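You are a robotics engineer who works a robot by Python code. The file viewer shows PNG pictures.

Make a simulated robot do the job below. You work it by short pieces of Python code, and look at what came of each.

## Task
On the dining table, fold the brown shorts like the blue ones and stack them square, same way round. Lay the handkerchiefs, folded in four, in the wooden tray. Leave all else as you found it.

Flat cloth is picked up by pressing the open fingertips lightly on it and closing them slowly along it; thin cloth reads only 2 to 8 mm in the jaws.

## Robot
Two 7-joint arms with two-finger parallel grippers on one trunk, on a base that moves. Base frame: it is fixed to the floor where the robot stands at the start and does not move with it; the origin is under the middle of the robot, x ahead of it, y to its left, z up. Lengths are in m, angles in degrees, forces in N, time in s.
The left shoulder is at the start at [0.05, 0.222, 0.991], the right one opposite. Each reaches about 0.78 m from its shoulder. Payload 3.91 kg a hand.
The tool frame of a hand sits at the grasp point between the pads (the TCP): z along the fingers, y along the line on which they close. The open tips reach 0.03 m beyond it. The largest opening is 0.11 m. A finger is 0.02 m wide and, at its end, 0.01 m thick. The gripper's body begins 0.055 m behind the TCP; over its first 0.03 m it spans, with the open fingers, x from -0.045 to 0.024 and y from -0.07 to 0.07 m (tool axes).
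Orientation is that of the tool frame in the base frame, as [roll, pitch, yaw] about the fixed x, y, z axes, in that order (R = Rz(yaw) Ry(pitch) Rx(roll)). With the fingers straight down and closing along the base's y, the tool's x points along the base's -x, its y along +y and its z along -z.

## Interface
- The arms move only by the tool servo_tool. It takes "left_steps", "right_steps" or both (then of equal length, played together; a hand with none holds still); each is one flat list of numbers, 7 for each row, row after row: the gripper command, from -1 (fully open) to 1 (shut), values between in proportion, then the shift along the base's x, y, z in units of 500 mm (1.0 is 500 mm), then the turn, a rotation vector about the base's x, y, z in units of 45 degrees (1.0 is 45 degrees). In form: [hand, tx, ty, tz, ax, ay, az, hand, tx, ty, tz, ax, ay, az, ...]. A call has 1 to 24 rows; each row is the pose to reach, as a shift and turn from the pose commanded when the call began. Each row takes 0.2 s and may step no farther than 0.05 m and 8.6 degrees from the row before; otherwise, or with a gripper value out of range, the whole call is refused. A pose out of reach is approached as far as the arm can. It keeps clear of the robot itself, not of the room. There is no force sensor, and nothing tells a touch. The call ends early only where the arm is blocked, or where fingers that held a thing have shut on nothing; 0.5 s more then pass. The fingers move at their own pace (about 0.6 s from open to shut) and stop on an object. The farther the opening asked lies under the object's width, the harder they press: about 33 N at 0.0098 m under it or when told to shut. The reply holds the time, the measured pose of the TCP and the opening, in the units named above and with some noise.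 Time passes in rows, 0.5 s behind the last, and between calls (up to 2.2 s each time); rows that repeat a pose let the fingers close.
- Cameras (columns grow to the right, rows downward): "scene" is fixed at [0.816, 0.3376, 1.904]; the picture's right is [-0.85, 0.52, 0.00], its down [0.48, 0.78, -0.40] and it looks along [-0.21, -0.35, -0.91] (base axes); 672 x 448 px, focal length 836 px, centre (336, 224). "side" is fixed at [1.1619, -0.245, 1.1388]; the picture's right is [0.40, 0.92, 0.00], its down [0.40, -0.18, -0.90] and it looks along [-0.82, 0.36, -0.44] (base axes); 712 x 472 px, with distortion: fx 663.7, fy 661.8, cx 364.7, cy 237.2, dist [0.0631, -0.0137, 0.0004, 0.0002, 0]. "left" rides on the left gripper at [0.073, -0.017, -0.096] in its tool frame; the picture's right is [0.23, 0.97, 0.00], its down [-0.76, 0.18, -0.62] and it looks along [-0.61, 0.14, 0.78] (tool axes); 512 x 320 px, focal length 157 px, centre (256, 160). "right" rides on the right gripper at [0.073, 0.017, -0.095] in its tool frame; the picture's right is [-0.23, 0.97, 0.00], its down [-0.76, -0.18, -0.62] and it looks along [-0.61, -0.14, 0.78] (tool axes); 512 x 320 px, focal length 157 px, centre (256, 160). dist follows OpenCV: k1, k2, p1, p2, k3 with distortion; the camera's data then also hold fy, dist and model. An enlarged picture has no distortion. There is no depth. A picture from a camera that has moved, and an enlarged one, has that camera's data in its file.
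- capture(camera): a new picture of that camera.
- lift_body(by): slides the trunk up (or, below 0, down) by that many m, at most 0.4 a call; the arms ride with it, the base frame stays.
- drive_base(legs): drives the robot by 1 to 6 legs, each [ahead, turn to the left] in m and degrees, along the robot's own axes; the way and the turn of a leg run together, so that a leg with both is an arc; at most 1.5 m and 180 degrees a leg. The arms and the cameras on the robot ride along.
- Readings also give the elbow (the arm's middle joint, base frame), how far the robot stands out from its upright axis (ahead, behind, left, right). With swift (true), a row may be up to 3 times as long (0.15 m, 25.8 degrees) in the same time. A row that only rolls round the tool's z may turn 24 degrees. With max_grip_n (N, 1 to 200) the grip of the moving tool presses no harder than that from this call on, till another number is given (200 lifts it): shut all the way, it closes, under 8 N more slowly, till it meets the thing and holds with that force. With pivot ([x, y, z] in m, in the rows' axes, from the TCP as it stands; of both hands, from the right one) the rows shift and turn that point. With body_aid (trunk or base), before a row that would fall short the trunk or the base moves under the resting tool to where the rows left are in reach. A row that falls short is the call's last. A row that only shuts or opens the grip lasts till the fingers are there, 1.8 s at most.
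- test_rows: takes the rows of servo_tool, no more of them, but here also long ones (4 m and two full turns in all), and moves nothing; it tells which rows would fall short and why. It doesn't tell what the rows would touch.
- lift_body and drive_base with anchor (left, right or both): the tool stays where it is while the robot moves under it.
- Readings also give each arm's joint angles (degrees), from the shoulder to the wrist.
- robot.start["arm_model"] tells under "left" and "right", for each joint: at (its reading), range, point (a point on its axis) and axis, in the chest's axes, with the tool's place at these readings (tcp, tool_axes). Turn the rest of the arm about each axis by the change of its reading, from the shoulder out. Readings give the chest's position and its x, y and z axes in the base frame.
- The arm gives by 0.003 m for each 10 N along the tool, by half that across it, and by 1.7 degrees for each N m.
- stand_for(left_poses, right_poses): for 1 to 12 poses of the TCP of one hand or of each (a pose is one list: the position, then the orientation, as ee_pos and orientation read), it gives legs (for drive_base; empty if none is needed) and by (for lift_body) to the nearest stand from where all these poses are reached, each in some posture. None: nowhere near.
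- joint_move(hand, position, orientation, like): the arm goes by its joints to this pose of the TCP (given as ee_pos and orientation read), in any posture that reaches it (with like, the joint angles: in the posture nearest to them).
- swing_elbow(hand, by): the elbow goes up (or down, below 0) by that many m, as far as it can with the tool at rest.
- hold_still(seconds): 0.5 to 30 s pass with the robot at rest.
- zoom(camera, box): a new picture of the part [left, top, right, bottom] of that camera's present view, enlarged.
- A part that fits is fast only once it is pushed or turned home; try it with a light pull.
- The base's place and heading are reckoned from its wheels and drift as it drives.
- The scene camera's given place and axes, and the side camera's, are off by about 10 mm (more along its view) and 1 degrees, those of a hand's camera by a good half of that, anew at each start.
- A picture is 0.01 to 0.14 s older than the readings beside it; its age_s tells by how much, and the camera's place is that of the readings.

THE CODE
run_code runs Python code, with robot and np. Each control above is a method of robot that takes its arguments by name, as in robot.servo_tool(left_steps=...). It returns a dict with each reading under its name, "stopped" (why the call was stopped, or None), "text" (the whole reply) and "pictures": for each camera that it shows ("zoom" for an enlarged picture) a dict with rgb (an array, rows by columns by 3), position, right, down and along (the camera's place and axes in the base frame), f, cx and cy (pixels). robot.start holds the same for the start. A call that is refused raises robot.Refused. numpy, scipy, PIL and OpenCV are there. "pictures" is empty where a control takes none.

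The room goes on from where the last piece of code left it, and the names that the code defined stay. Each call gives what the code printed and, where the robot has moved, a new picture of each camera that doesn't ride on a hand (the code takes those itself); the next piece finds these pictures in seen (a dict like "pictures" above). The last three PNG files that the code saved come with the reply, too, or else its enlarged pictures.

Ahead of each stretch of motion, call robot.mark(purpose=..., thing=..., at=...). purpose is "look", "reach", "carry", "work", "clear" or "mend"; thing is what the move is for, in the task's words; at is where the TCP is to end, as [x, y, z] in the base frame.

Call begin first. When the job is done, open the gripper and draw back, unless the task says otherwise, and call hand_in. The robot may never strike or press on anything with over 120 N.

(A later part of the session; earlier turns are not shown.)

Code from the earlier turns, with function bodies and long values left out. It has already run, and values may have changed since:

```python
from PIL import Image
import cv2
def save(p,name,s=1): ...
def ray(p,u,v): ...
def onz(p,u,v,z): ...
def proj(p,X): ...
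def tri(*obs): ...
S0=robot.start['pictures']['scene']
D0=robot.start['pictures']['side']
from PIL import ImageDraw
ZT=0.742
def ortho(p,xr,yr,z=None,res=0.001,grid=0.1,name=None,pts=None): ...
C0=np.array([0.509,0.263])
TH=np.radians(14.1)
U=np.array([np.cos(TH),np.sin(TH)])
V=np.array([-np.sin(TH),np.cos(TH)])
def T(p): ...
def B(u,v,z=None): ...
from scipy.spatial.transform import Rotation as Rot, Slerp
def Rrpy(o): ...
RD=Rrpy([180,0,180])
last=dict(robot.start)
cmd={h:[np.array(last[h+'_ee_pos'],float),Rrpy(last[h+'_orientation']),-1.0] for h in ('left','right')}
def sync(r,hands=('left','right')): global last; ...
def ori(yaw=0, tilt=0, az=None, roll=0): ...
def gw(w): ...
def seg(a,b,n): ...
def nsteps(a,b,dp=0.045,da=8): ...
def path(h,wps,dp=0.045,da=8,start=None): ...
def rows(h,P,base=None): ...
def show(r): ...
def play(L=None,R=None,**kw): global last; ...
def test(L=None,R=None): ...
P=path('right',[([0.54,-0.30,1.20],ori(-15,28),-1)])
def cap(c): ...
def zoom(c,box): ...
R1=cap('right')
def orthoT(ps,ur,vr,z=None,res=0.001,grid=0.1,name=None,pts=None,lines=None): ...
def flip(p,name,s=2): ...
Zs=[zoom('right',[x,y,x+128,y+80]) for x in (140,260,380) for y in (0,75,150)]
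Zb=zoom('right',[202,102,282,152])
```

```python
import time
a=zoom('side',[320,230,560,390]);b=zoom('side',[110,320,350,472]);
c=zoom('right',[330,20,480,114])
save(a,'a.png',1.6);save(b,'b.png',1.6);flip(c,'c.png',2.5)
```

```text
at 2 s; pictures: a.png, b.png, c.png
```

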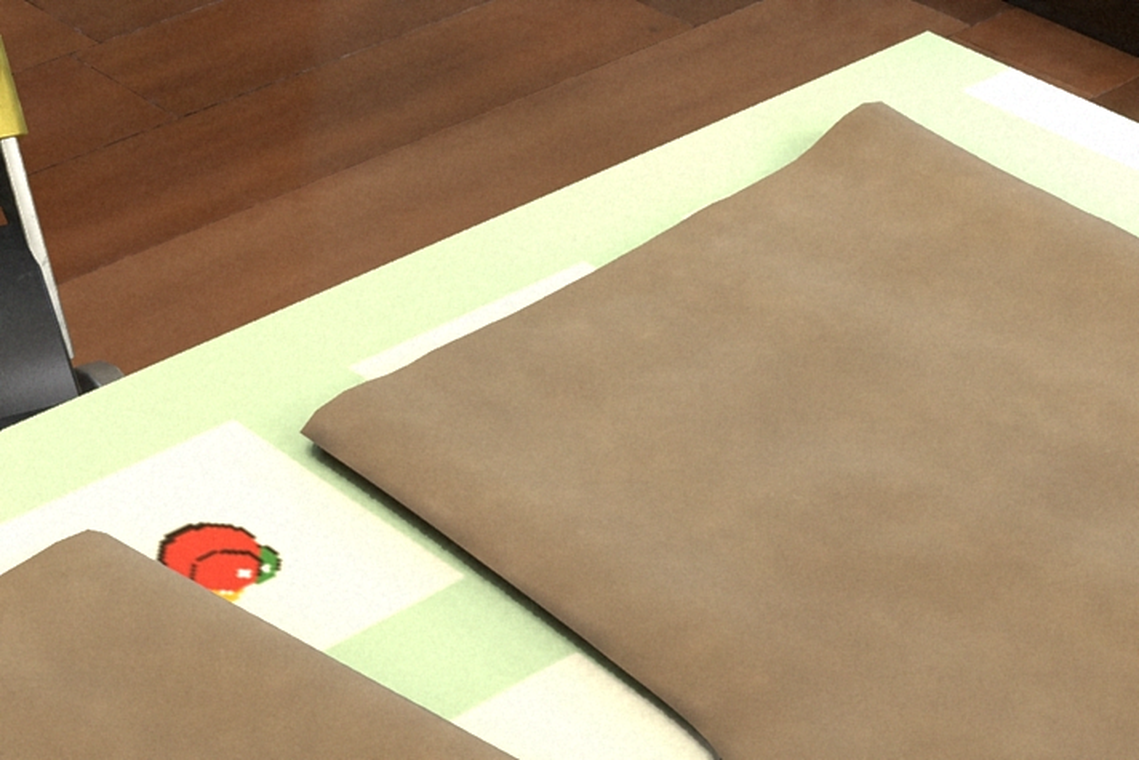

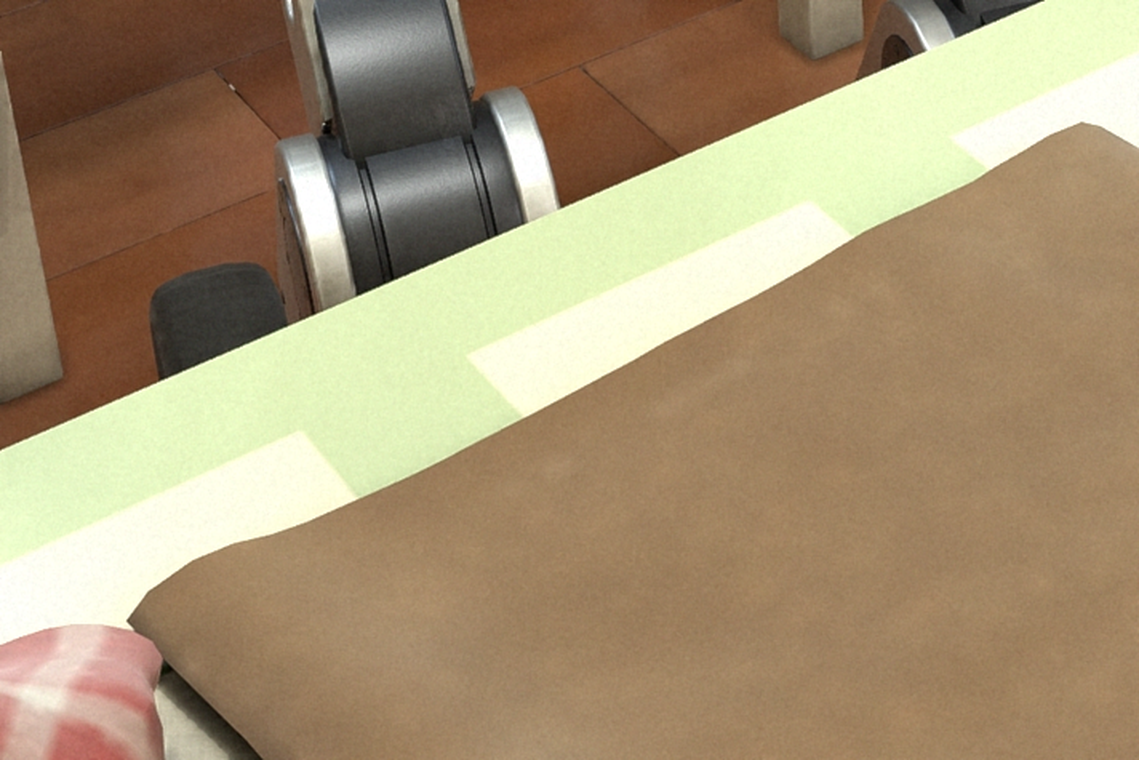

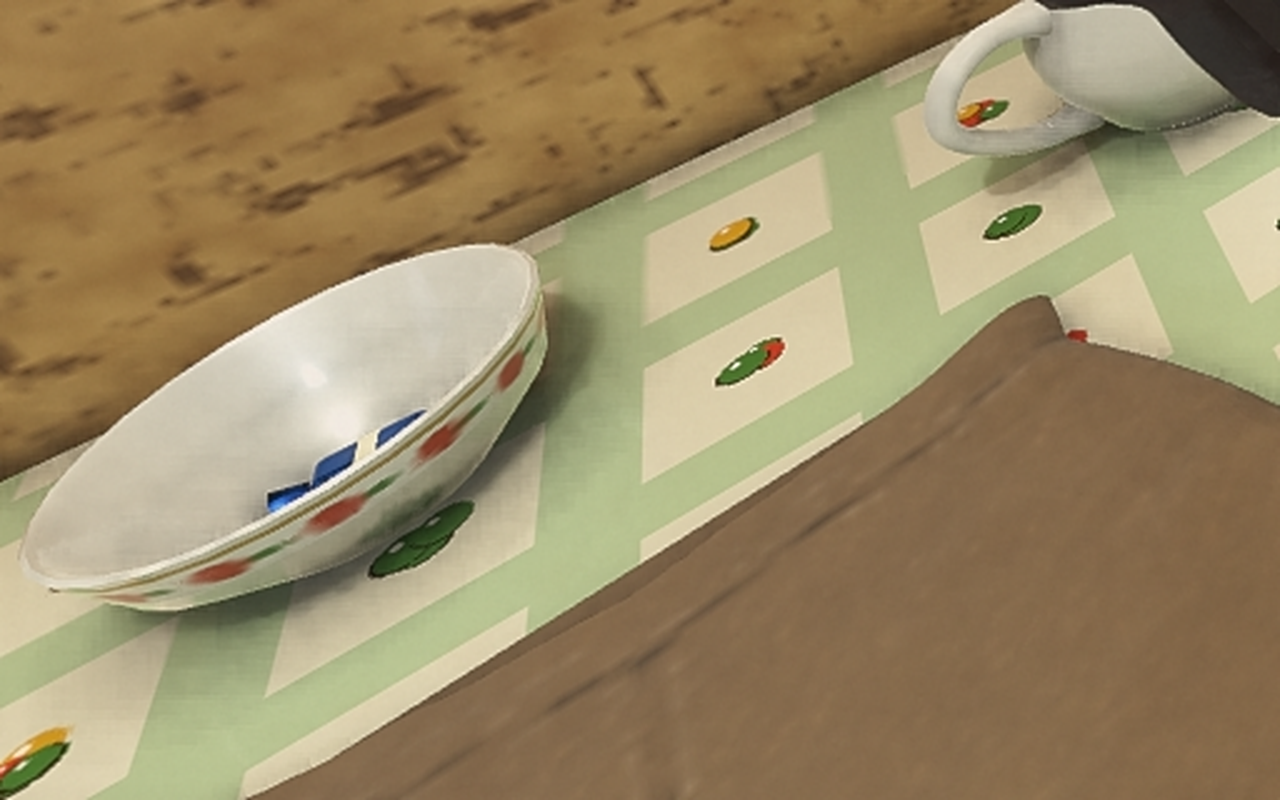

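```python
a=zoom('scene',[20,85,230,225]);b=zoom('scene',[0,150,195,280]);
c=zoom('right',[220,30,316,124])
save(a,'a.png',2);save(b,'b.png',1.6);flip(c,'c.png',2.5)
```

```text
at 2 s; pictures: a.png, b.png, c.png
```

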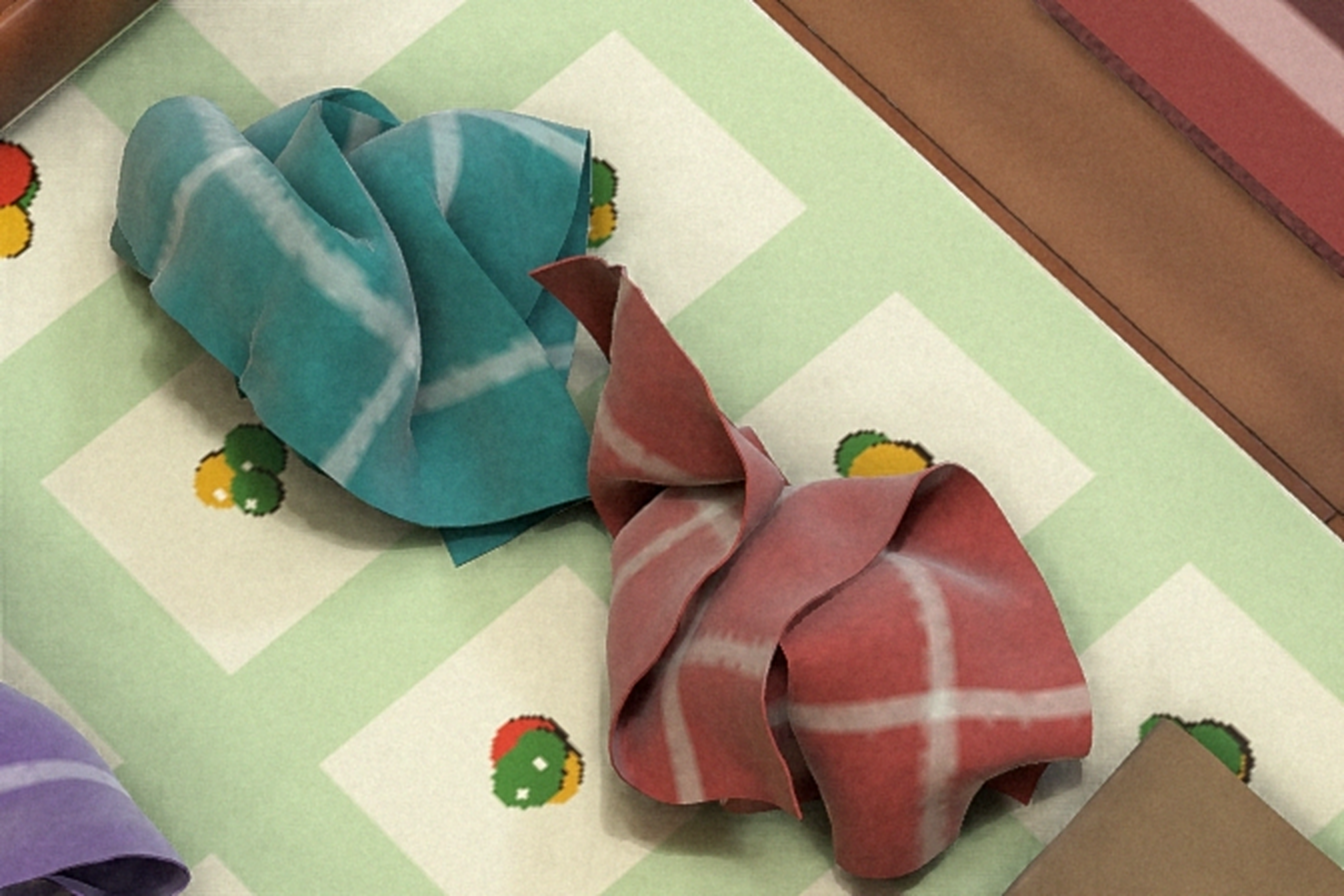

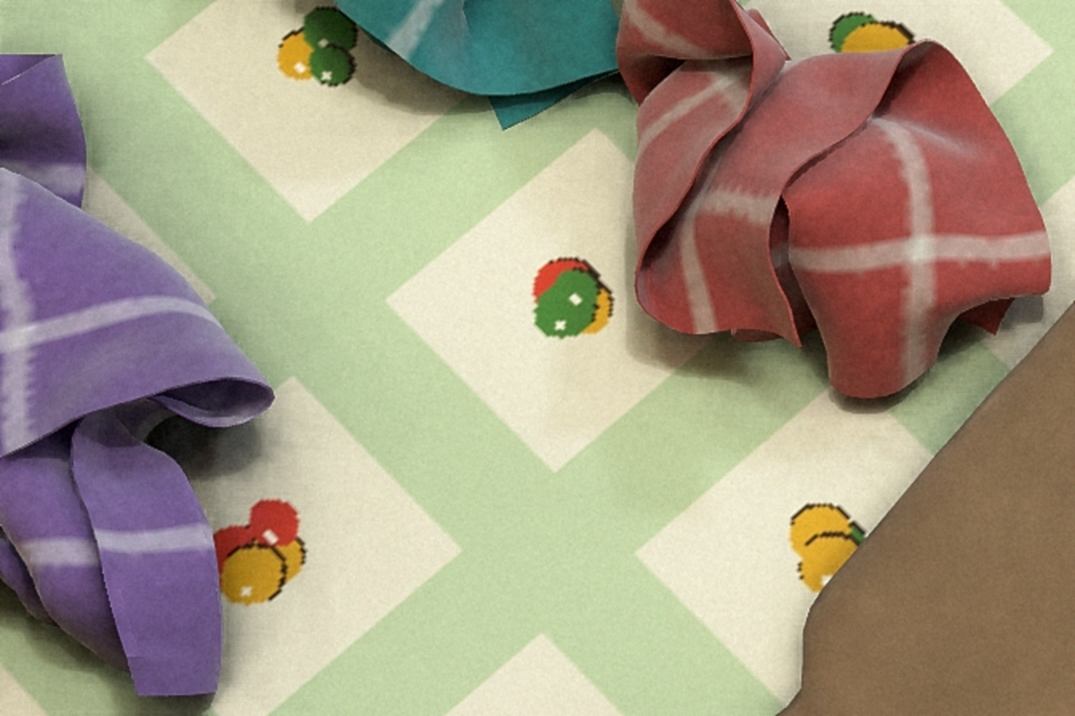

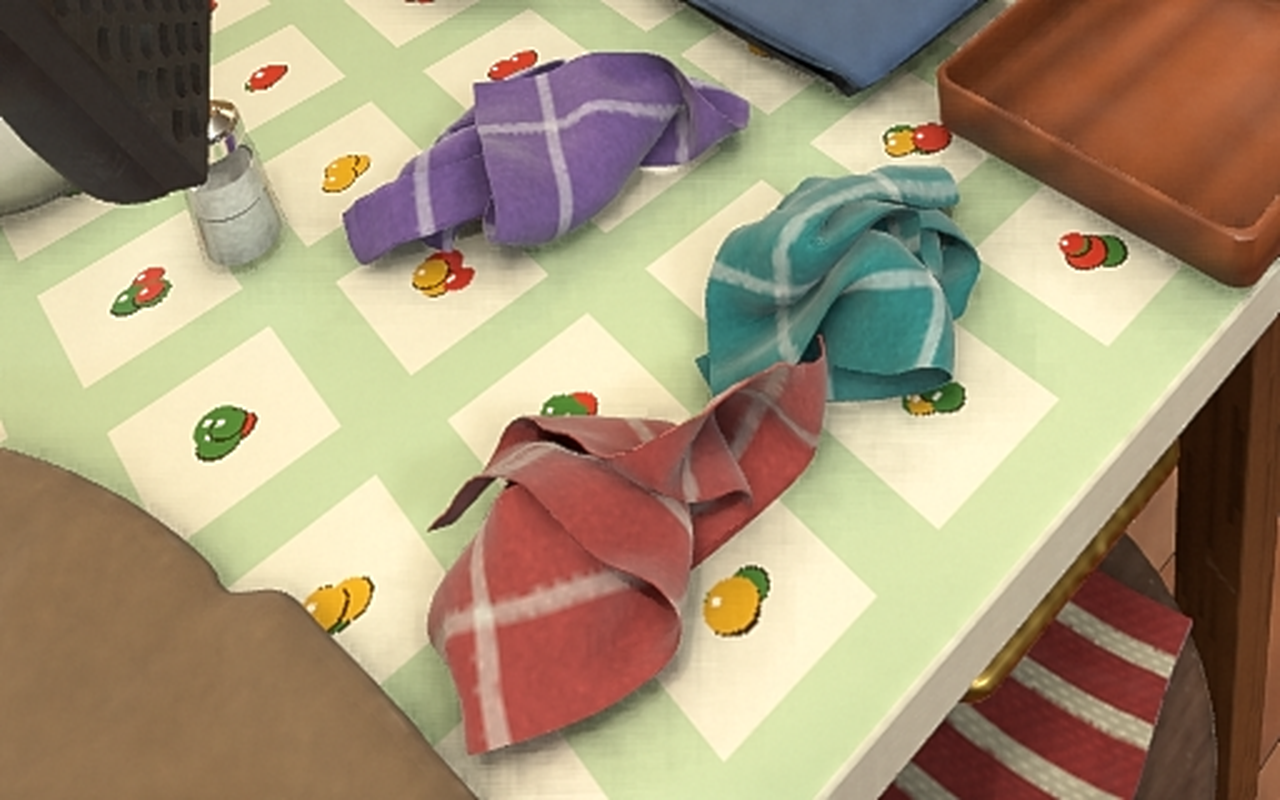

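```python
from scipy.optimize import least_squares
from scipy.ndimage import gaussian_filter
PER=0.1095;SQ=0.077;U0=0.073;V0=-0.092
def patch(p,c,half=0.016,res=0.0005,z=None):
    z=ZT if z is None else z
    a=np.arange(-half,half+1e-9,res);X,Y=np.meshgrid(c[0]+a,c[1]+a,indexing='ij')
    P=np.c_[C0+X.reshape(-1,1)*U+Y.reshape(-1,1)*V,np.full(X.size,z)]
    uv=proj(p,P);h,w=p['rgb'].shape[:2]
    if uv[:,2].min()<0.02 or uv[:,0].min()<1 or uv[:,1].min()<1 or uv[:,0].max()>w-1 or uv[:,1].max()>h-1: return None
    return cv2.remap(p['rgb'].astype(np.float32),(uv[:,0]-0.5).reshape(X.shape).astype(np.float32),(uv[:,1]-0.5).reshape(X.shape).astype(np.float32),cv2.INTER_LINEAR)
def gridpt(i,j,su,sv): return np.array([U0+i*PER+su*SQ/2,V0-j*PER+sv*SQ/2])
def detect(p,srch=0.014,thr=0.88):
    out=[];res=0.0005;th=0.013
    a=np.arange(-th,th+1e-9,res);A,Bq=np.meshgrid(a,a,indexing='ij')
    for i in range(0,6):
        for j in range(0,10):
            for su in (-1,1):
                for sv in (-1,1):
                    c=gridpt(i,j,su,sv)
                    if c[1]<-1.09: continue
                    im=patch(p,c,th+srch,res)
                    if im is None: continue
                    f=(im[...,0]-im[...,1]+0.3*(im[...,2]-im[...,1]))/(im.sum(-1)+1)
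                    t=gaussian_filter((np.clip(0.5-A*su/res,0,1)*np.clip(0.5-Bq*sv/res,0,1)).astype(np.float32),2)
                    m=cv2.matchTemplate(gaussian_filter(f,1).astype(np.float32),t,cv2.TM_CCOEFF_NORMED)
                    k=np.unravel_index(m.argmax(),m.shape)
                    if m[k]<thr or min(k)==0 or max(k)==m.shape[0]-1: continue
                    sub=im[k[0]:k[0]+len(a),k[1]:k[1]+len(a)]
                    if sub.mean(-1).min()<0.62*sub.mean(-1).max(): continue
                    q=c+(np.array(k)*res-srch)
                    out.append((i,j,su,sv,*proj(p,B(q[0],q[1],ZT))[0,:2],q[0]-c[0],q[1]-c[1]))
    return np.array(out).reshape(-1,8)
SZ=[zoom('scene',[x,y,x+270,y+180]) for x,y in [(0,40),(0,200),(0,268),(200,180),(240,268)]]
dS=[detect(p) for p in SZ];dR=[detect(p) for p in Zs];dD=detect(D0,thr=0.8)
for d in dS+dR+[dD]: print(len(d),d[:,6:].mean(0) if len(d) else '',d[:,6:].std(0) if len(d) else '')
print({k:v for k,v in SZ[0].items() if k!='rgb'})
```

```text
7 [-0.0043 -0.0008] [0.0011 0.0007]
6 [-0.0083 -0.0003] [0.0008 0.0006]
4 [-0.0099  0.0003] [0.0007 0.0006]
5 [-0.0047 -0.0015] [0.0002 0.0007]
2 [-0.0052 -0.0015] [0.0003 0.001 ]
2 [ 0.0095 -0.0087] [0.0005 0.0007]
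6 [ 0.0102 -0.0032] [0.0009 0.0026]
0  
1 [ 0.0035 -0.0035] [0. 0.]
20 [-0.001   0.0013] [0.0041 0.0023]
0  
5 [-0.0101  0.0007] [0.0015 0.0007]
1 [-0.013  0.003] [0. 0.]
0  
4 [-0.0021 -0.006 ] [0.0025 0.002 ]
{'position': array([0.816 , 0.3376, 1.904 ]), 'right': array([-0.8541,  0.5202,  0.    ]), 'down': array([ 0.4758,  0.7812, -0.4041]), 'along': array([-0.2102, -0.3451, -0.9147]), 'f': 2080.7, 'cx': 836.3, 'cy': 458.0, 'age_s': 0.086}
at 2 s; pictures: 031_zoom.png, 032_zoom.png, 033_zoom.png
```

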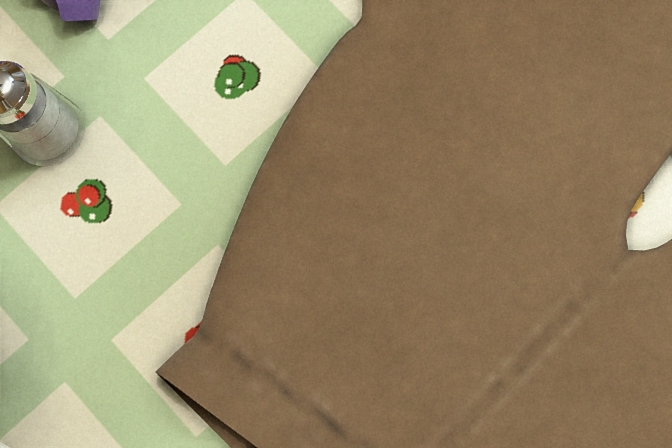

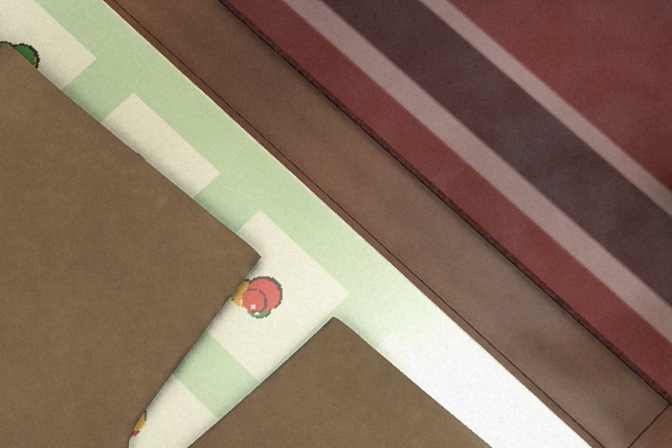

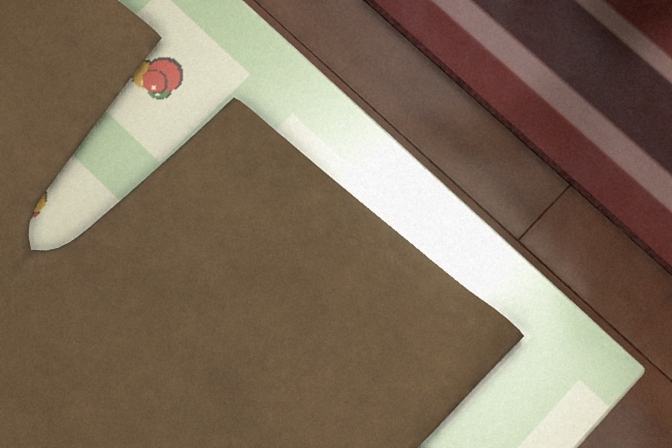

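```python
# ---- bundle of views on the cloth grid ----
OBS=[]   # dict(kind, stand, cam(raw, no rgb), Rtool, ptool, ids, uv)
CAL=dict(pat=np.array([0.1085,0.1097,0.076,0.077,0.742]),scene=np.zeros(6),side=np.zeros(6),left=np.zeros(6),right=np.zeros(6),stands=[np.zeros(3)])
stand=0
C00=C0.copy();TH0=TH
def camfix(p,e):
    M=np.stack([p['right'],p['down'],p['along']],1)
    Uu,_,Vt=np.linalg.svd(M);M=Uu@Vt
    q=dict(p);q['position']=p['position']+M@e[:3]
    M2=M@Rot.from_rotvec(e[3:]).as_matrix()
    q['right'],q['down'],q['along']=M2.T
    return q
def frame(s):  # corner and heading of the table in the odometry frame of a stand
    return C00+s[:2],TH0+s[2]
def tocam(p,kind,st,cal=None):
    # camera in the TABLE frame (u,v,z)
    cal=cal or CAL
    q=camfix(p,cal[kind]);c,th=frame(cal['stands'][0 if kind in('scene','side') else st])
    Rz=Rot.from_euler('z',-th).as_matrix()
    q['position']=Rz@(q['position']-np.r_[c,0])
    for k in('right','down','along'):q[k]=Rz@q[k]
    return q
def gp(ids,pat):
    ids=np.atleast_2d(ids)
    return np.c_[U0+ids[:,0]*pat[0]+ids[:,2]*pat[2]/2,V0-ids[:,1]*pat[1]+ids[:,3]*pat[3]/2,np.full(len(ids),pat[4])]
def TC(p): return tocam(p,p['kind'],p['stand'])
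def tag(p,kind):
    p=dict(p);p['kind']=kind;p['stand']=stand;return p
def cap(c): return tag(robot.capture(camera=c)['pictures'][c],c)
def zoom(c,box): return tag(robot.zoom(camera=c,box=[float(b) for b in box])['pictures']['zoom'],c)
def patchT(q,c,half,res):
    a=np.arange(-half,half+1e-9,res);X,Y=np.meshgrid(c[0]+a,c[1]+a,indexing='ij')
    uv=proj(q,np.c_[X.ravel(),Y.ravel(),np.full(X.size,c[2])]);h,w=q['rgb'].shape[:2]
    if uv[:,2].min()<0.02 or uv[:,0].min()<1 or uv[:,1].min()<1 or uv[:,0].max()>w-1 or uv[:,1].max()>h-1: return None
    return cv2.remap(q['rgbf'],(uv[:,0]-0.5).reshape(X.shape).astype(np.float32),(uv[:,1]-0.5).reshape(X.shape).astype(np.float32),cv2.INTER_LINEAR)
def detect(p,srch=0.014,thr=0.85,th=0.012):
    q=TC(p);q['rgbf']=q['rgb'].astype(np.float32);out=[];res=0.0005
    a=np.arange(-th,th+1e-9,res);A,Bq=np.meshgrid(a,a,indexing='ij')
    for su in(-1,1):
      for sv in(-1,1):
        t=gaussian_filter((np.clip(0.5-A*su/res,0,1)*np.clip(0.5-Bq*sv/res,0,1)).astype(np.float32),2)
        for i in range(6):
          for j in range(10):
            c=gp([i,j,su,sv],CAL['pat'])[0]
            if c[1]<-1.09: continue
            im=patchT(q,c,th+srch,res)
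            if im is None: continue
            f=(im[...,0]-im[...,1]+0.3*(im[...,2]-im[...,1]))/(im.sum(-1)+1)
            m=cv2.matchTemplate(gaussian_filter(f,1.5).astype(np.float32),t,cv2.TM_CCOEFF_NORMED)
            k=np.unravel_index(m.argmax(),m.shape)
            if m[k]<thr or min(k)==0 or max(k)==m.shape[0]-1: continue
            g=im[k[0]:k[0]+len(a),k[1]:k[1]+len(a)].mean(-1)
            if np.percentile(g,2)<0.65*np.percentile(g,98): continue
            x=c.copy();x[:2]+=np.array(k)*res-srch
            out.append((i,j,su,sv,*proj(q,x)[0,:2],*(x-c)[:2]))
    return np.array(out).reshape(-1,8)
def addobs(p,**kw):
    d=detect(p,**kw)
    if len(d): OBS.append(({k:v for k,v in p.items() if k!='rgb'},d))
    return d
def pack(c): return np.r_[c['pat'],c['scene'],c['side'],c['left'],c['right'],np.concatenate(c['stands'])]
def unpack(x): return dict(pat=x[:5],scene=x[5:11],side=x[11:17],left=x[17:23],right=x[23:29],stands=list(x[29:].reshape(-1,3)))
ZPRI=[0.742,0.01]
EXTRA=[]
def bundle():
    global CAL,C0,TH,U,V,ZT
    def f(x):
        c=unpack(x);r=[]
        for p,d in OBS:
            q=tocam(p,p['kind'],p['stand'],c);X=gp(d[:,:4],c['pat']);uv=proj(q,X)
            r.append(((uv[:,:2]-d[:,4:6])*uv[:,2:3]/p['f']).ravel()/0.0008)
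        for fn in EXTRA: r.append(fn(c))
        for k in('scene','side'): r+=[c[k][:3]/[0.007,0.007,0.012],c[k][3:]/np.radians(0.7)]
        for k in('left','right'): r+=[c[k][:3]/0.004,c[k][3:]/np.radians(0.4)]
        r+=[(c['pat']-[0.1085,0.1097,0.076,0.077,ZPRI[0]])/[.01,.01,.01,.01,ZPRI[1]],np.concatenate(c['stands'])/0.1]
        return np.concatenate(r)
    s=least_squares(f,pack(CAL),loss='soft_l1',f_scale=2,x_scale=0.001);CAL=unpack(s.x)
    C0,TH=frame(CAL['stands'][stand]);U=np.array([np.cos(TH),np.sin(TH)]);V=np.array([-np.sin(TH),np.cos(TH)]);ZT=CAL['pat'][4]
    print('n',len(s.fun),'rms',np.sqrt((s.fun**2).mean()).round(2),'pat',CAL['pat'],'C0',C0,'TH',np.degrees(TH).round(2))
    for k in('scene','side','left','right'):print(k,(CAL[k][:3]*1000).round(1),np.degrees(CAL[k][3:]).round(2),end='; ')
    print()
SZ=[tag(p,'scene') for p in SZ];Zs=[tag(p,'right') for p in Zs];S0=tag(S0,'scene');D0=tag(D0,'side');R1=tag(R1,'right');Zb=tag(Zb,'right')
DZ=[zoom('side',b) for b in ([0,330,214,472],[200,300,414,442],[400,215,640,375])]
for it in range(2):
    OBS.clear()
    for p in SZ+Zs+DZ+[S0,R1,Zb]: print(len(addobs(p)),end=' ')
    bundle()
def orthoT(ps,ur,vr,z=None,res=0.001,grid=0.1,name=None,pts=None,lines=None):
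    z=ZT if z is None else z
    if isinstance(ps,dict): ps=[ps]
    us=np.arange(ur[1],ur[0],-res); vs=np.arange(vr[1],vr[0],-res)
    X,Y=np.meshgrid(us,vs,indexing='ij')
    P=np.c_[X.ravel(),Y.ravel(),np.full(X.size,z)]
    out=np.zeros(X.shape+(3,),np.uint8)
    for p in ps:
        uv=proj(TC(p),P);uv[uv[:,2]<0.02,:2]=-100
        a=uv[:,0].reshape(X.shape).astype(np.float32);b=uv[:,1].reshape(X.shape).astype(np.float32)
        im=cv2.remap(p['rgb'],a-0.5,b-0.5,cv2.INTER_CUBIC,borderMode=cv2.BORDER_REPLICATE)
        h,w=p['rgb'].shape[:2];m=(a>=0)&(a<w)&(b>=0)&(b<h)
        out[m]=im[m]
    I=Image.fromarray(out);d=ImageDraw.Draw(I,'RGBA')
    if grid:
        for x in np.arange(np.ceil(ur[0]/grid)*grid,ur[1],grid):
            r=(ur[1]-x)/res; d.line([(0,r),(I.width,r)],fill=(0,0,255,50)); d.text((2,r+1),f'u{x:.2f}',fill=(255,0,255,255))
        for y in np.arange(np.ceil(vr[0]/grid)*grid,vr[1],grid):
            c=(vr[1]-y)/res; d.line([(c,0),(c,I.height)],fill=(0,0,255,50)); d.text((c+2,2),f'v{y:.2f}',fill=(255,0,255,255))
    for q in (pts if pts is not None else []):
        r=(ur[1]-q[0])/res;c=(vr[1]-q[1])/res; d.ellipse([c-3,r-3,c+3,r+3],outline=(255,0,0,255))
    for l in (lines or []):
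        d.line([((vr[1]-q[1])/res,(ur[1]-q[0])/res) for q in l],fill=(255,0,0,255))
    if name: I.save(name)
    return I
orthoT([R1]+Zs+[S0]+SZ,(-0.05,0.55),(-0.7,0.05),z=0.75,res=0.0006,grid=0.05,name='o1.png');
orthoT([D0],(-0.05,0.55),(-0.7,0.05),z=0.75,res=0.001,grid=0.05,name='o2.png');
```

```text
7 8 4 5 2 2 3 0 1 23 0 9 1 0 0 3 0 24 51 3 n 324 rms 1.36 pat [0.104  0.1058 0.0741 0.0735 0.7588] C0 [0.5052 0.2425] TH 15.11
scene [-2.1 -8.9 26.4] [-0.02 -0.42 -0.73]; side [-2.  -4.6 13.8] [ 0.3  -0.25  0.46]; left [-0.  0.  0.] [ 0. -0.  0.]; right [ 4.1 -1.6  2.3] [-0.02 -0.1   0.27]; 
8 9 6 5 2 2 6 0 1 23 0 9 1 0 0 3 0 24 53 6 n 348 rms 1.36 pat [0.1037 0.1057 0.0738 0.0735 0.7591] C0 [0.5063 0.2418] TH 15.03
scene [ 0.1 -9.7 29.8] [-0.06 -0.56 -0.64]; side [-2.  -4.6 14.8] [ 0.27 -0.25  0.5 ]; left [ 0.  0. -0.] [-0.  0.  0.]; right [ 4.3 -1.2  3.1] [ 0.02 -0.18  0.31];
at 2 s; pictures: o1.png, o2.png
```

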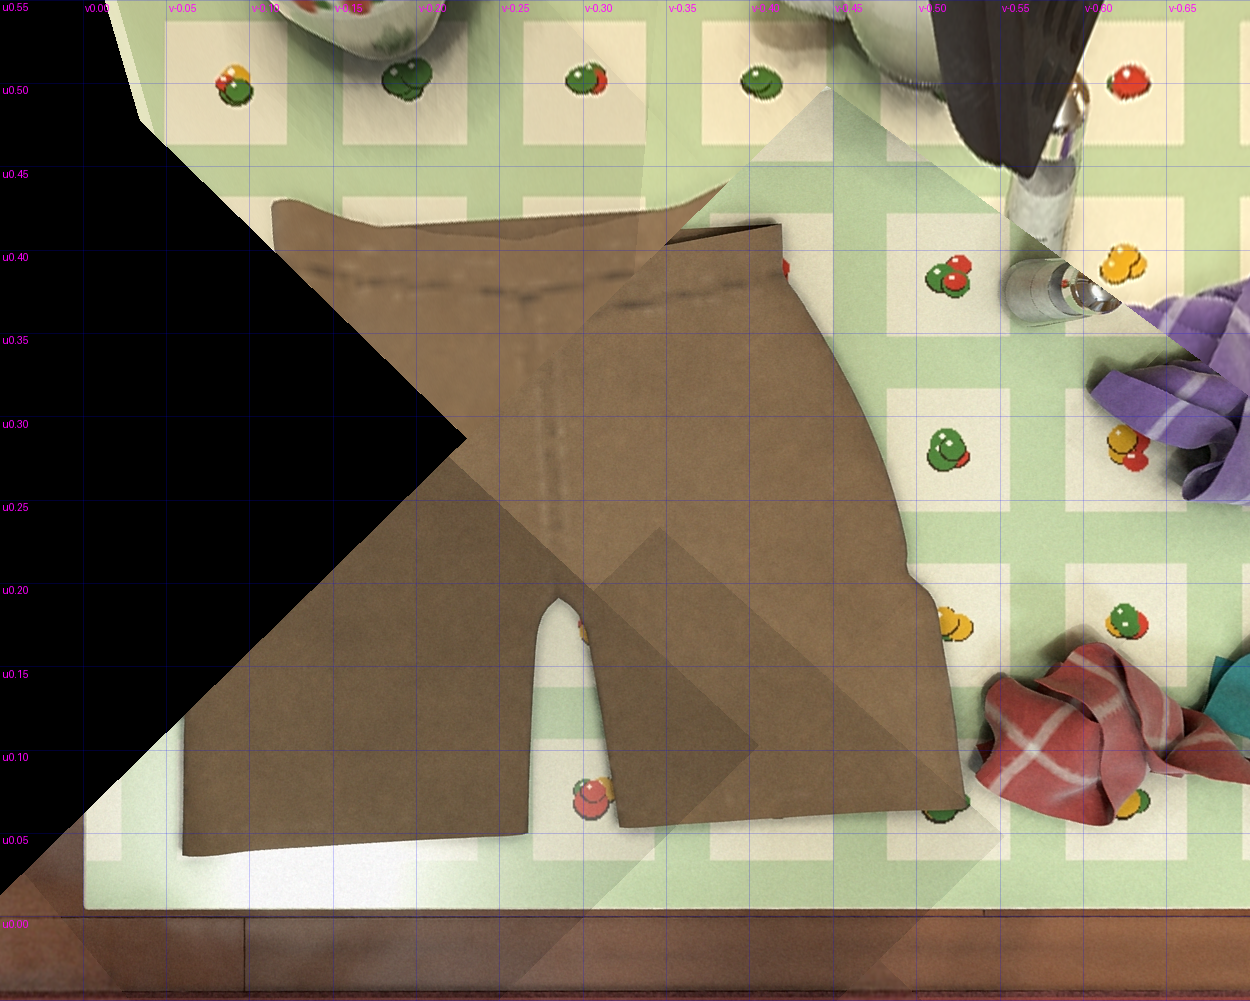

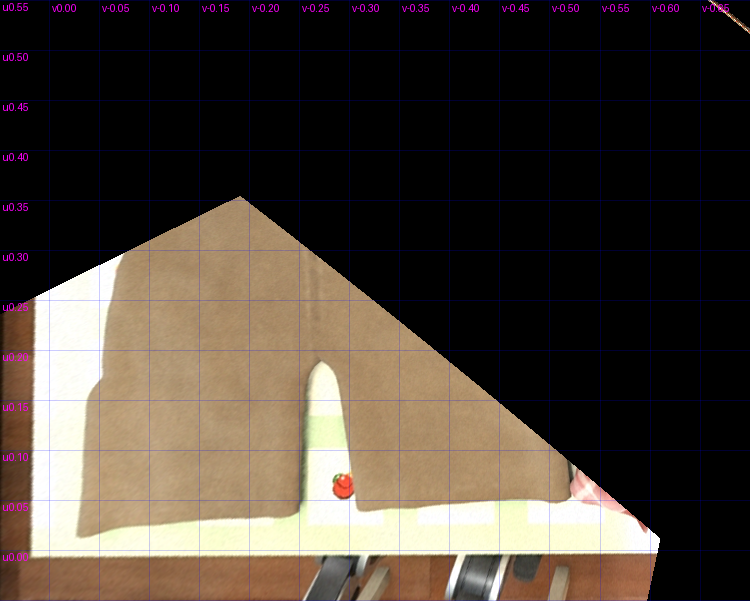

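```python
AM=robot.start['arm_model']
def _rot(ax,a):
    K=np.array([[0,-ax[2],ax[1]],[ax[2],0,-ax[0]],[-ax[1],ax[0],0]]);return np.eye(3)+np.sin(a)*K+(1-np.cos(a))*K@K
for h in AM:
    m=AM[h];m['ax']=np.array(m['axis'])/np.linalg.norm(m['axis'],axis=1)[:,None];m['pt']=np.array(m['point']);m['rg']=np.array(m['range'])
def fk(h,q):
    m=AM[h];R=np.eye(3);t=np.zeros(3);pts=[];axs=[]
    for i in range(7):
        pts.append(R@m['pt'][i]+t);axs.append(R@m['ax'][i])
        Ri=_rot(m['ax'][i],np.radians(q[i]-m['at'][i]))
        t=R@(m['pt'][i]-Ri@m['pt'][i])+t;R=R@Ri
    return R@np.array(m['tcp'])+t,R@np.array(m['tool_axes']).T,np.array(pts),np.array(axs)
def ik(h,p,R,q0,it=60,marg=4):
    m=AM[h];q=np.array(q0,float);Rm=R.as_matrix();lo=m['rg'][:,0]+marg;hi=m['rg'][:,1]-marg
    for k in range(it):
        x,Rx,pts,axs=fk(h,q)
        e=np.r_[p-x,0.3*Rot.from_matrix(Rm@Rx.T).as_rotvec()]
        if np.linalg.norm(e)<3e-4:break
        J=np.r_[np.cross(axs,x-pts).T,0.3*axs.T]
        for rep in range(2):
            dq=np.degrees(J.T@np.linalg.solve(J@J.T+4e-4*np.eye(6),e))
            bad=((q<=lo)&(dq<0))|((q>=hi)&(dq>0))
            if not bad.any():break
            J[:,bad]=0
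        dq*=min(1,15/max(np.abs(dq).max(),1e-9));q=np.clip(q+dq,lo,hi)
    return q,np.linalg.norm(e),pts
x,Rx,pts,axs=fk('right',last['right_joint angles']);print(x+last['chest position'],last['right_ee_pos'],last['right_joint angles'],last['right_elbow'])
print(np.linalg.norm(pts[3]-pts[1]),np.linalg.norm(pts[5]-pts[3]),np.linalg.norm(x-pts[5]))
for q4 in (2,10,20,30,40):
    q=list(last['right_joint angles']);q[3]=q4;_,_,pts,_=fk('right',q);print(q4,np.linalg.norm(pts[5]-pts[1]))
for p,d in OBS:
    q=TC(p);uv=proj(q,gp(d[:,:4],CAL['pat']));e=(uv[:,:2]-d[:,4:6])*uv[:,2:3]/p['f']*1000
    print(p['kind'],round(p['f']),len(d),e.mean(0).round(1),np.abs(e).max(0).round(1))
a=zoom('side',[360,0,510,140]);b=zoom('scene',[480,220,640,360]);c=zoom('left',[150,80,350,205])
def draw(p,X,name,s=2,fl=False):
    I=Image.fromarray(p['rgb']).resize((int(p['rgb'].shape[1]*s),int(p['rgb'].shape[0]*s)),Image.LANCZOS);d=ImageDraw.Draw(I)
    for u,v,_ in proj(p,X): d.ellipse([u*s-3,v*s-3,u*s+3,v*s+3],outline=(255,0,0))
    if fl:I=I.rotate(180)
    I.save(name)
def tips(r,h):
    p=np.array(r[h+'_ee_pos']);R=Rrpy(r[h+'_orientation']);w=r[h+'_width']/2
    return p+R.apply([[x,s*(w+dy),0.03] for s in(-1,1) for x in(-.01,.01) for dy in(0,.01)])
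draw(a,tips(last,'left'),'a.png');draw(b,tips(last,'left'),'b.png');draw(c,tips(last,'left'),'c.png')
```

```text
[ 0.54   -0.3012  1.1998] [0.54, -0.3007, 1.2002] [136.8, 27.5, -100.2, 44.8, -83.7, 104.0, -151.1] [0.239, -0.342, 1.187]
0.29828239186676875 0.2886713275491217 0.19000013606264304
2 0.586197807340634
10 0.5868472529258258
20 0.5836405421073987
30 0.575993195056996
40 0.5639634622355976
scene 2081 8 [-0.1  0.1] [0.7 0.5]
scene 2081 9 [0.  0.1] [0.4 0.6]
scene 2081 6 [ 0.1 -0.2] [0.7 0.6]
scene 2081 5 [0.3 0.1] [0.8 0.3]
scene 2081 2 [0.  0.2] [0.8 0.2]
right 627 2 [-0.4 -0. ] [0.6 0.2]
right 627 6 [ 0.5 -0.1] [1.4 0.5]
right 627 1 [-0.3  0.6] [0.3 0.6]
right 627 23 [-0.2  0.3] [1.9 1.8]
right 627 9 [ 0.1 -0.3] [1.2 2.5]
right 627 1 [ 1.4 -0. ] [1.4 0. ]
side 2216 3 [-0. -0.] [0.3 0.5]
scene 836 24 [-0.1 -0. ] [1.  0.6]
right 157 53 [-0.1 -0.2] [5.2 4.6]
right 1004 6 [ 0.4 -0.2] [1.  0.5]
at 2 s; pictures: a.png, b.png, c.png
```

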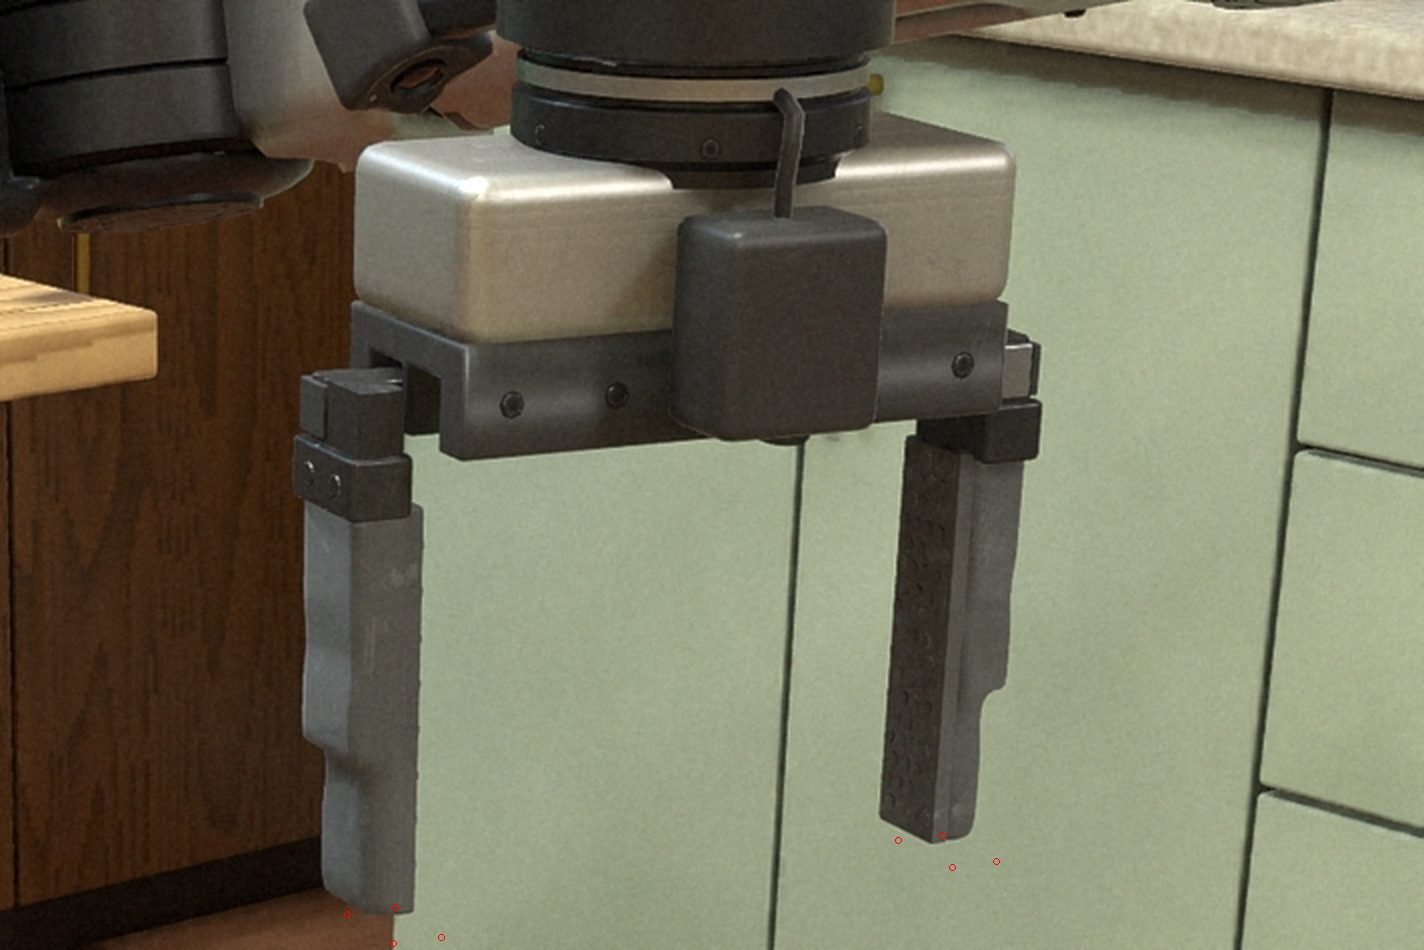

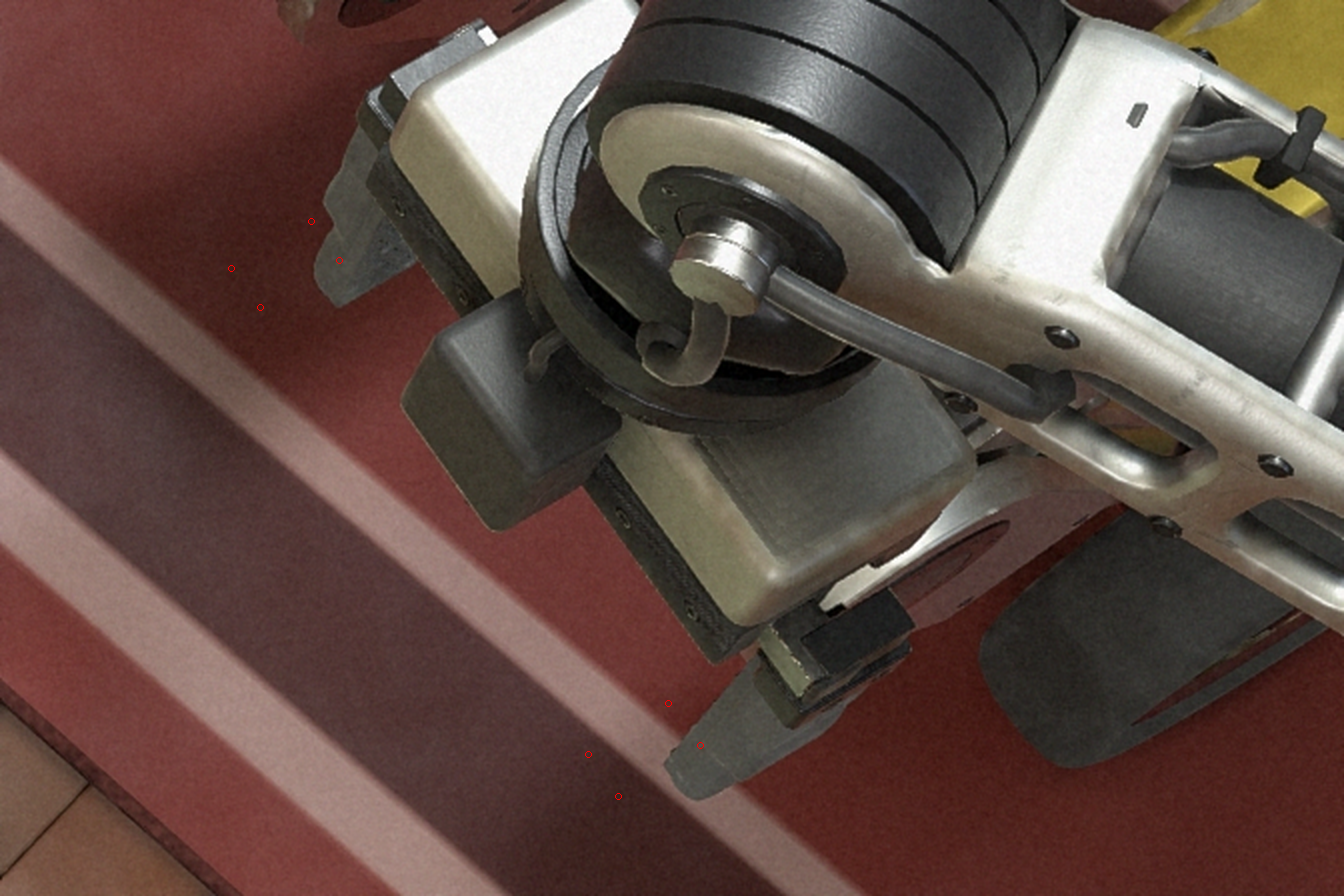

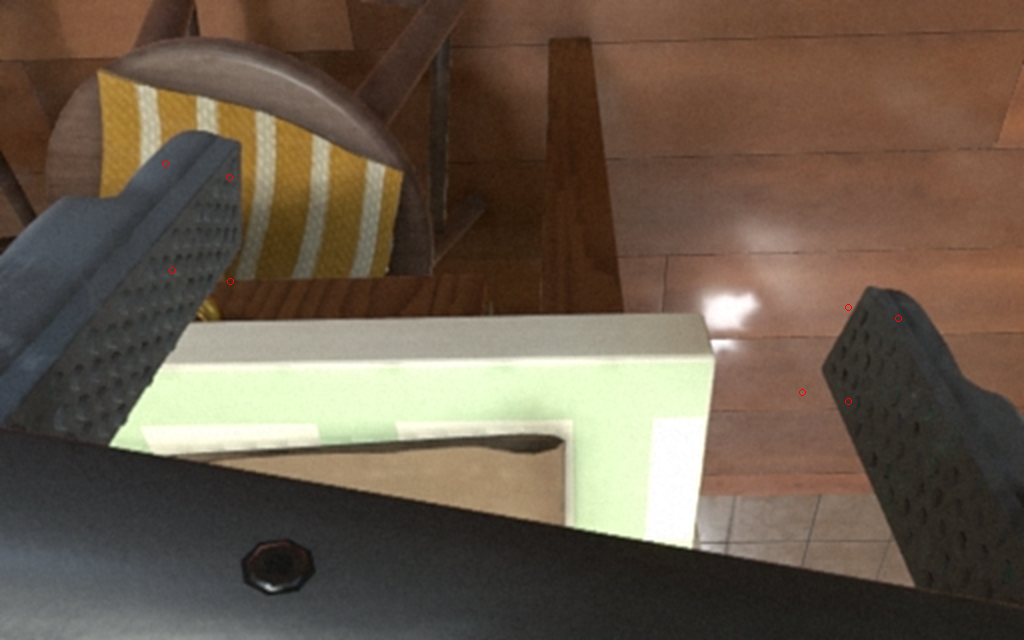

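```python
FT=[] # (cam, kind, base-frame point, uv)
def toolpt(r,h,x,s,dy=0): return np.array(r[h+'_ee_pos'])+Rrpy(r[h+'_orientation']).apply([x,s*(r[h+'_width']/2+dy),0.03])
def addft(p,X,uv): FT.append(({k:v for k,v in p.items() if k!='rgb'},X,np.array(uv)/2))
for x,s,uv in[(.01,-1,(240,142)),(-.01,-1,(240,243)),(.01,1,(869,287)),(-.01,1,(823,371))]: addft(c,toolpt(last,'left',x,s),uv)
for x,s,uv in[(.01,1,(880,817)),(-.01,1,(933,842)),(-.01,-1,(413,911))]: addft(a,toolpt(last,'left',x,s),uv)
for x,s,uv in[(-.01,-1,(340,306)),(-.01,1,(665,765))]: addft(b,toolpt(last,'left',x,s),uv)
cR=zoom('right',[160,80,360,205]);draw(cR,tips(last,'right'),'c.png')
cL=c
```

```text
at 2 s; pictures: c.png
```

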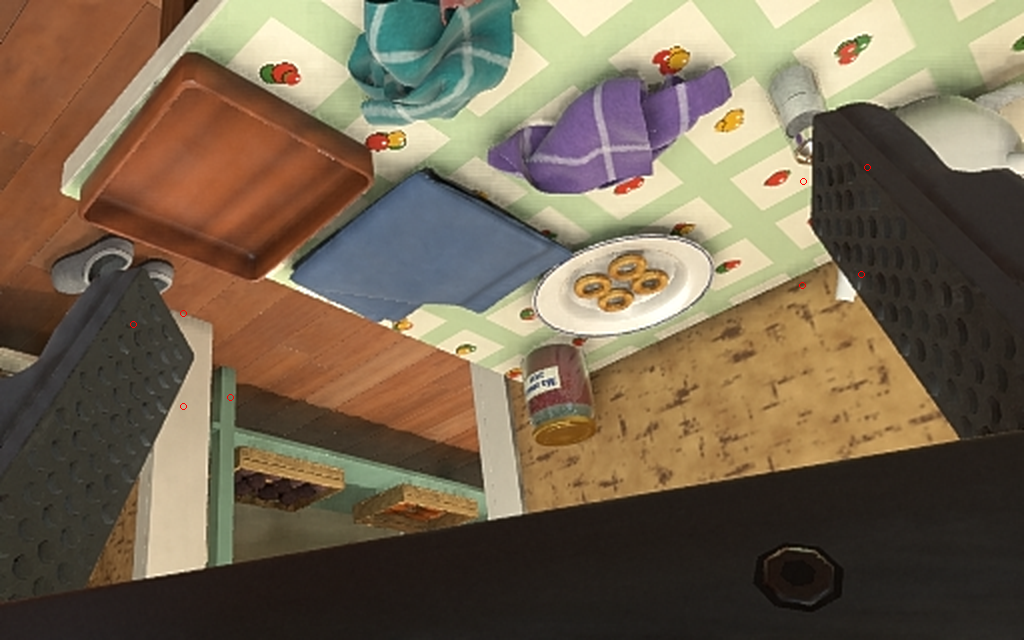

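```python
for x,s,uv in[(.01,-1,(146,268)),(-.01,-1,(193,356)),(.01,1,(813,116)),(-.01,1,(811,224))]: addft(cR,toolpt(last,'right',x,s),uv)
def ftres(c):
    r=[]
    for p,X,uv in FT:
        q=camfix(p,c[p['kind']]);w=proj(q,X)[0]
        r.append((w[:2]-uv)*w[2]/p['f']/(0.0004 if p['kind'] in('left','right') else 0.001))
    return np.concatenate(r)
EXTRA[:]=[ftres]
addobs(cR)
bundle();print(ftres(CAL).round(1))
print(addobs(cL))
orthoT([R1]+Zs+[S0]+SZ,(-0.05,0.55),(-0.7,0.05),z=ZT+0.008,res=0.0006,grid=0.05,name='o1.png');
orthoT([D0],(-0.05,0.55),(-0.7,0.05),z=ZT+0.008,res=0.001,grid=0.05,name='o2.png');
orthoT([cL],(-0.05,0.25),(-0.35,0.05),z=ZT,res=0.001,grid=0.05,name='o3.png');
```

```text
n 428 rms 1.41 pat [0.1077 0.1097 0.0767 0.0763 0.7462] C0 [0.5173 0.2524] TH 15.35
scene [-4.  -0.2 -7.3] [-0.12 -0.79 -0.91]; side [ 2.   4.6 -7. ] [-0.1   0.08  0.  ]; left [-2.4  4.2  3. ] [-0.14 -0.06 -0.67]; right [ 2.3  7.4 10.1] [0.02 0.17 0.22]; 
[ 0.2 -0.9 -0.   2.9  0.7 -1.3 -1.1  0.4 -0.6 -0.3 -0.6  0.   1.9 -0.2
  1.   1.6  0.1 -0.2 -0.7 -1.5  2.1  1.1 -0.8 -1.3 -0.6  3. ]
[[  0.       1.      -1.       1.     157.436  211.5676   0.0015   0.002 ]]
at 2 s; pictures: o1.png, o2.png, o3.png
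```

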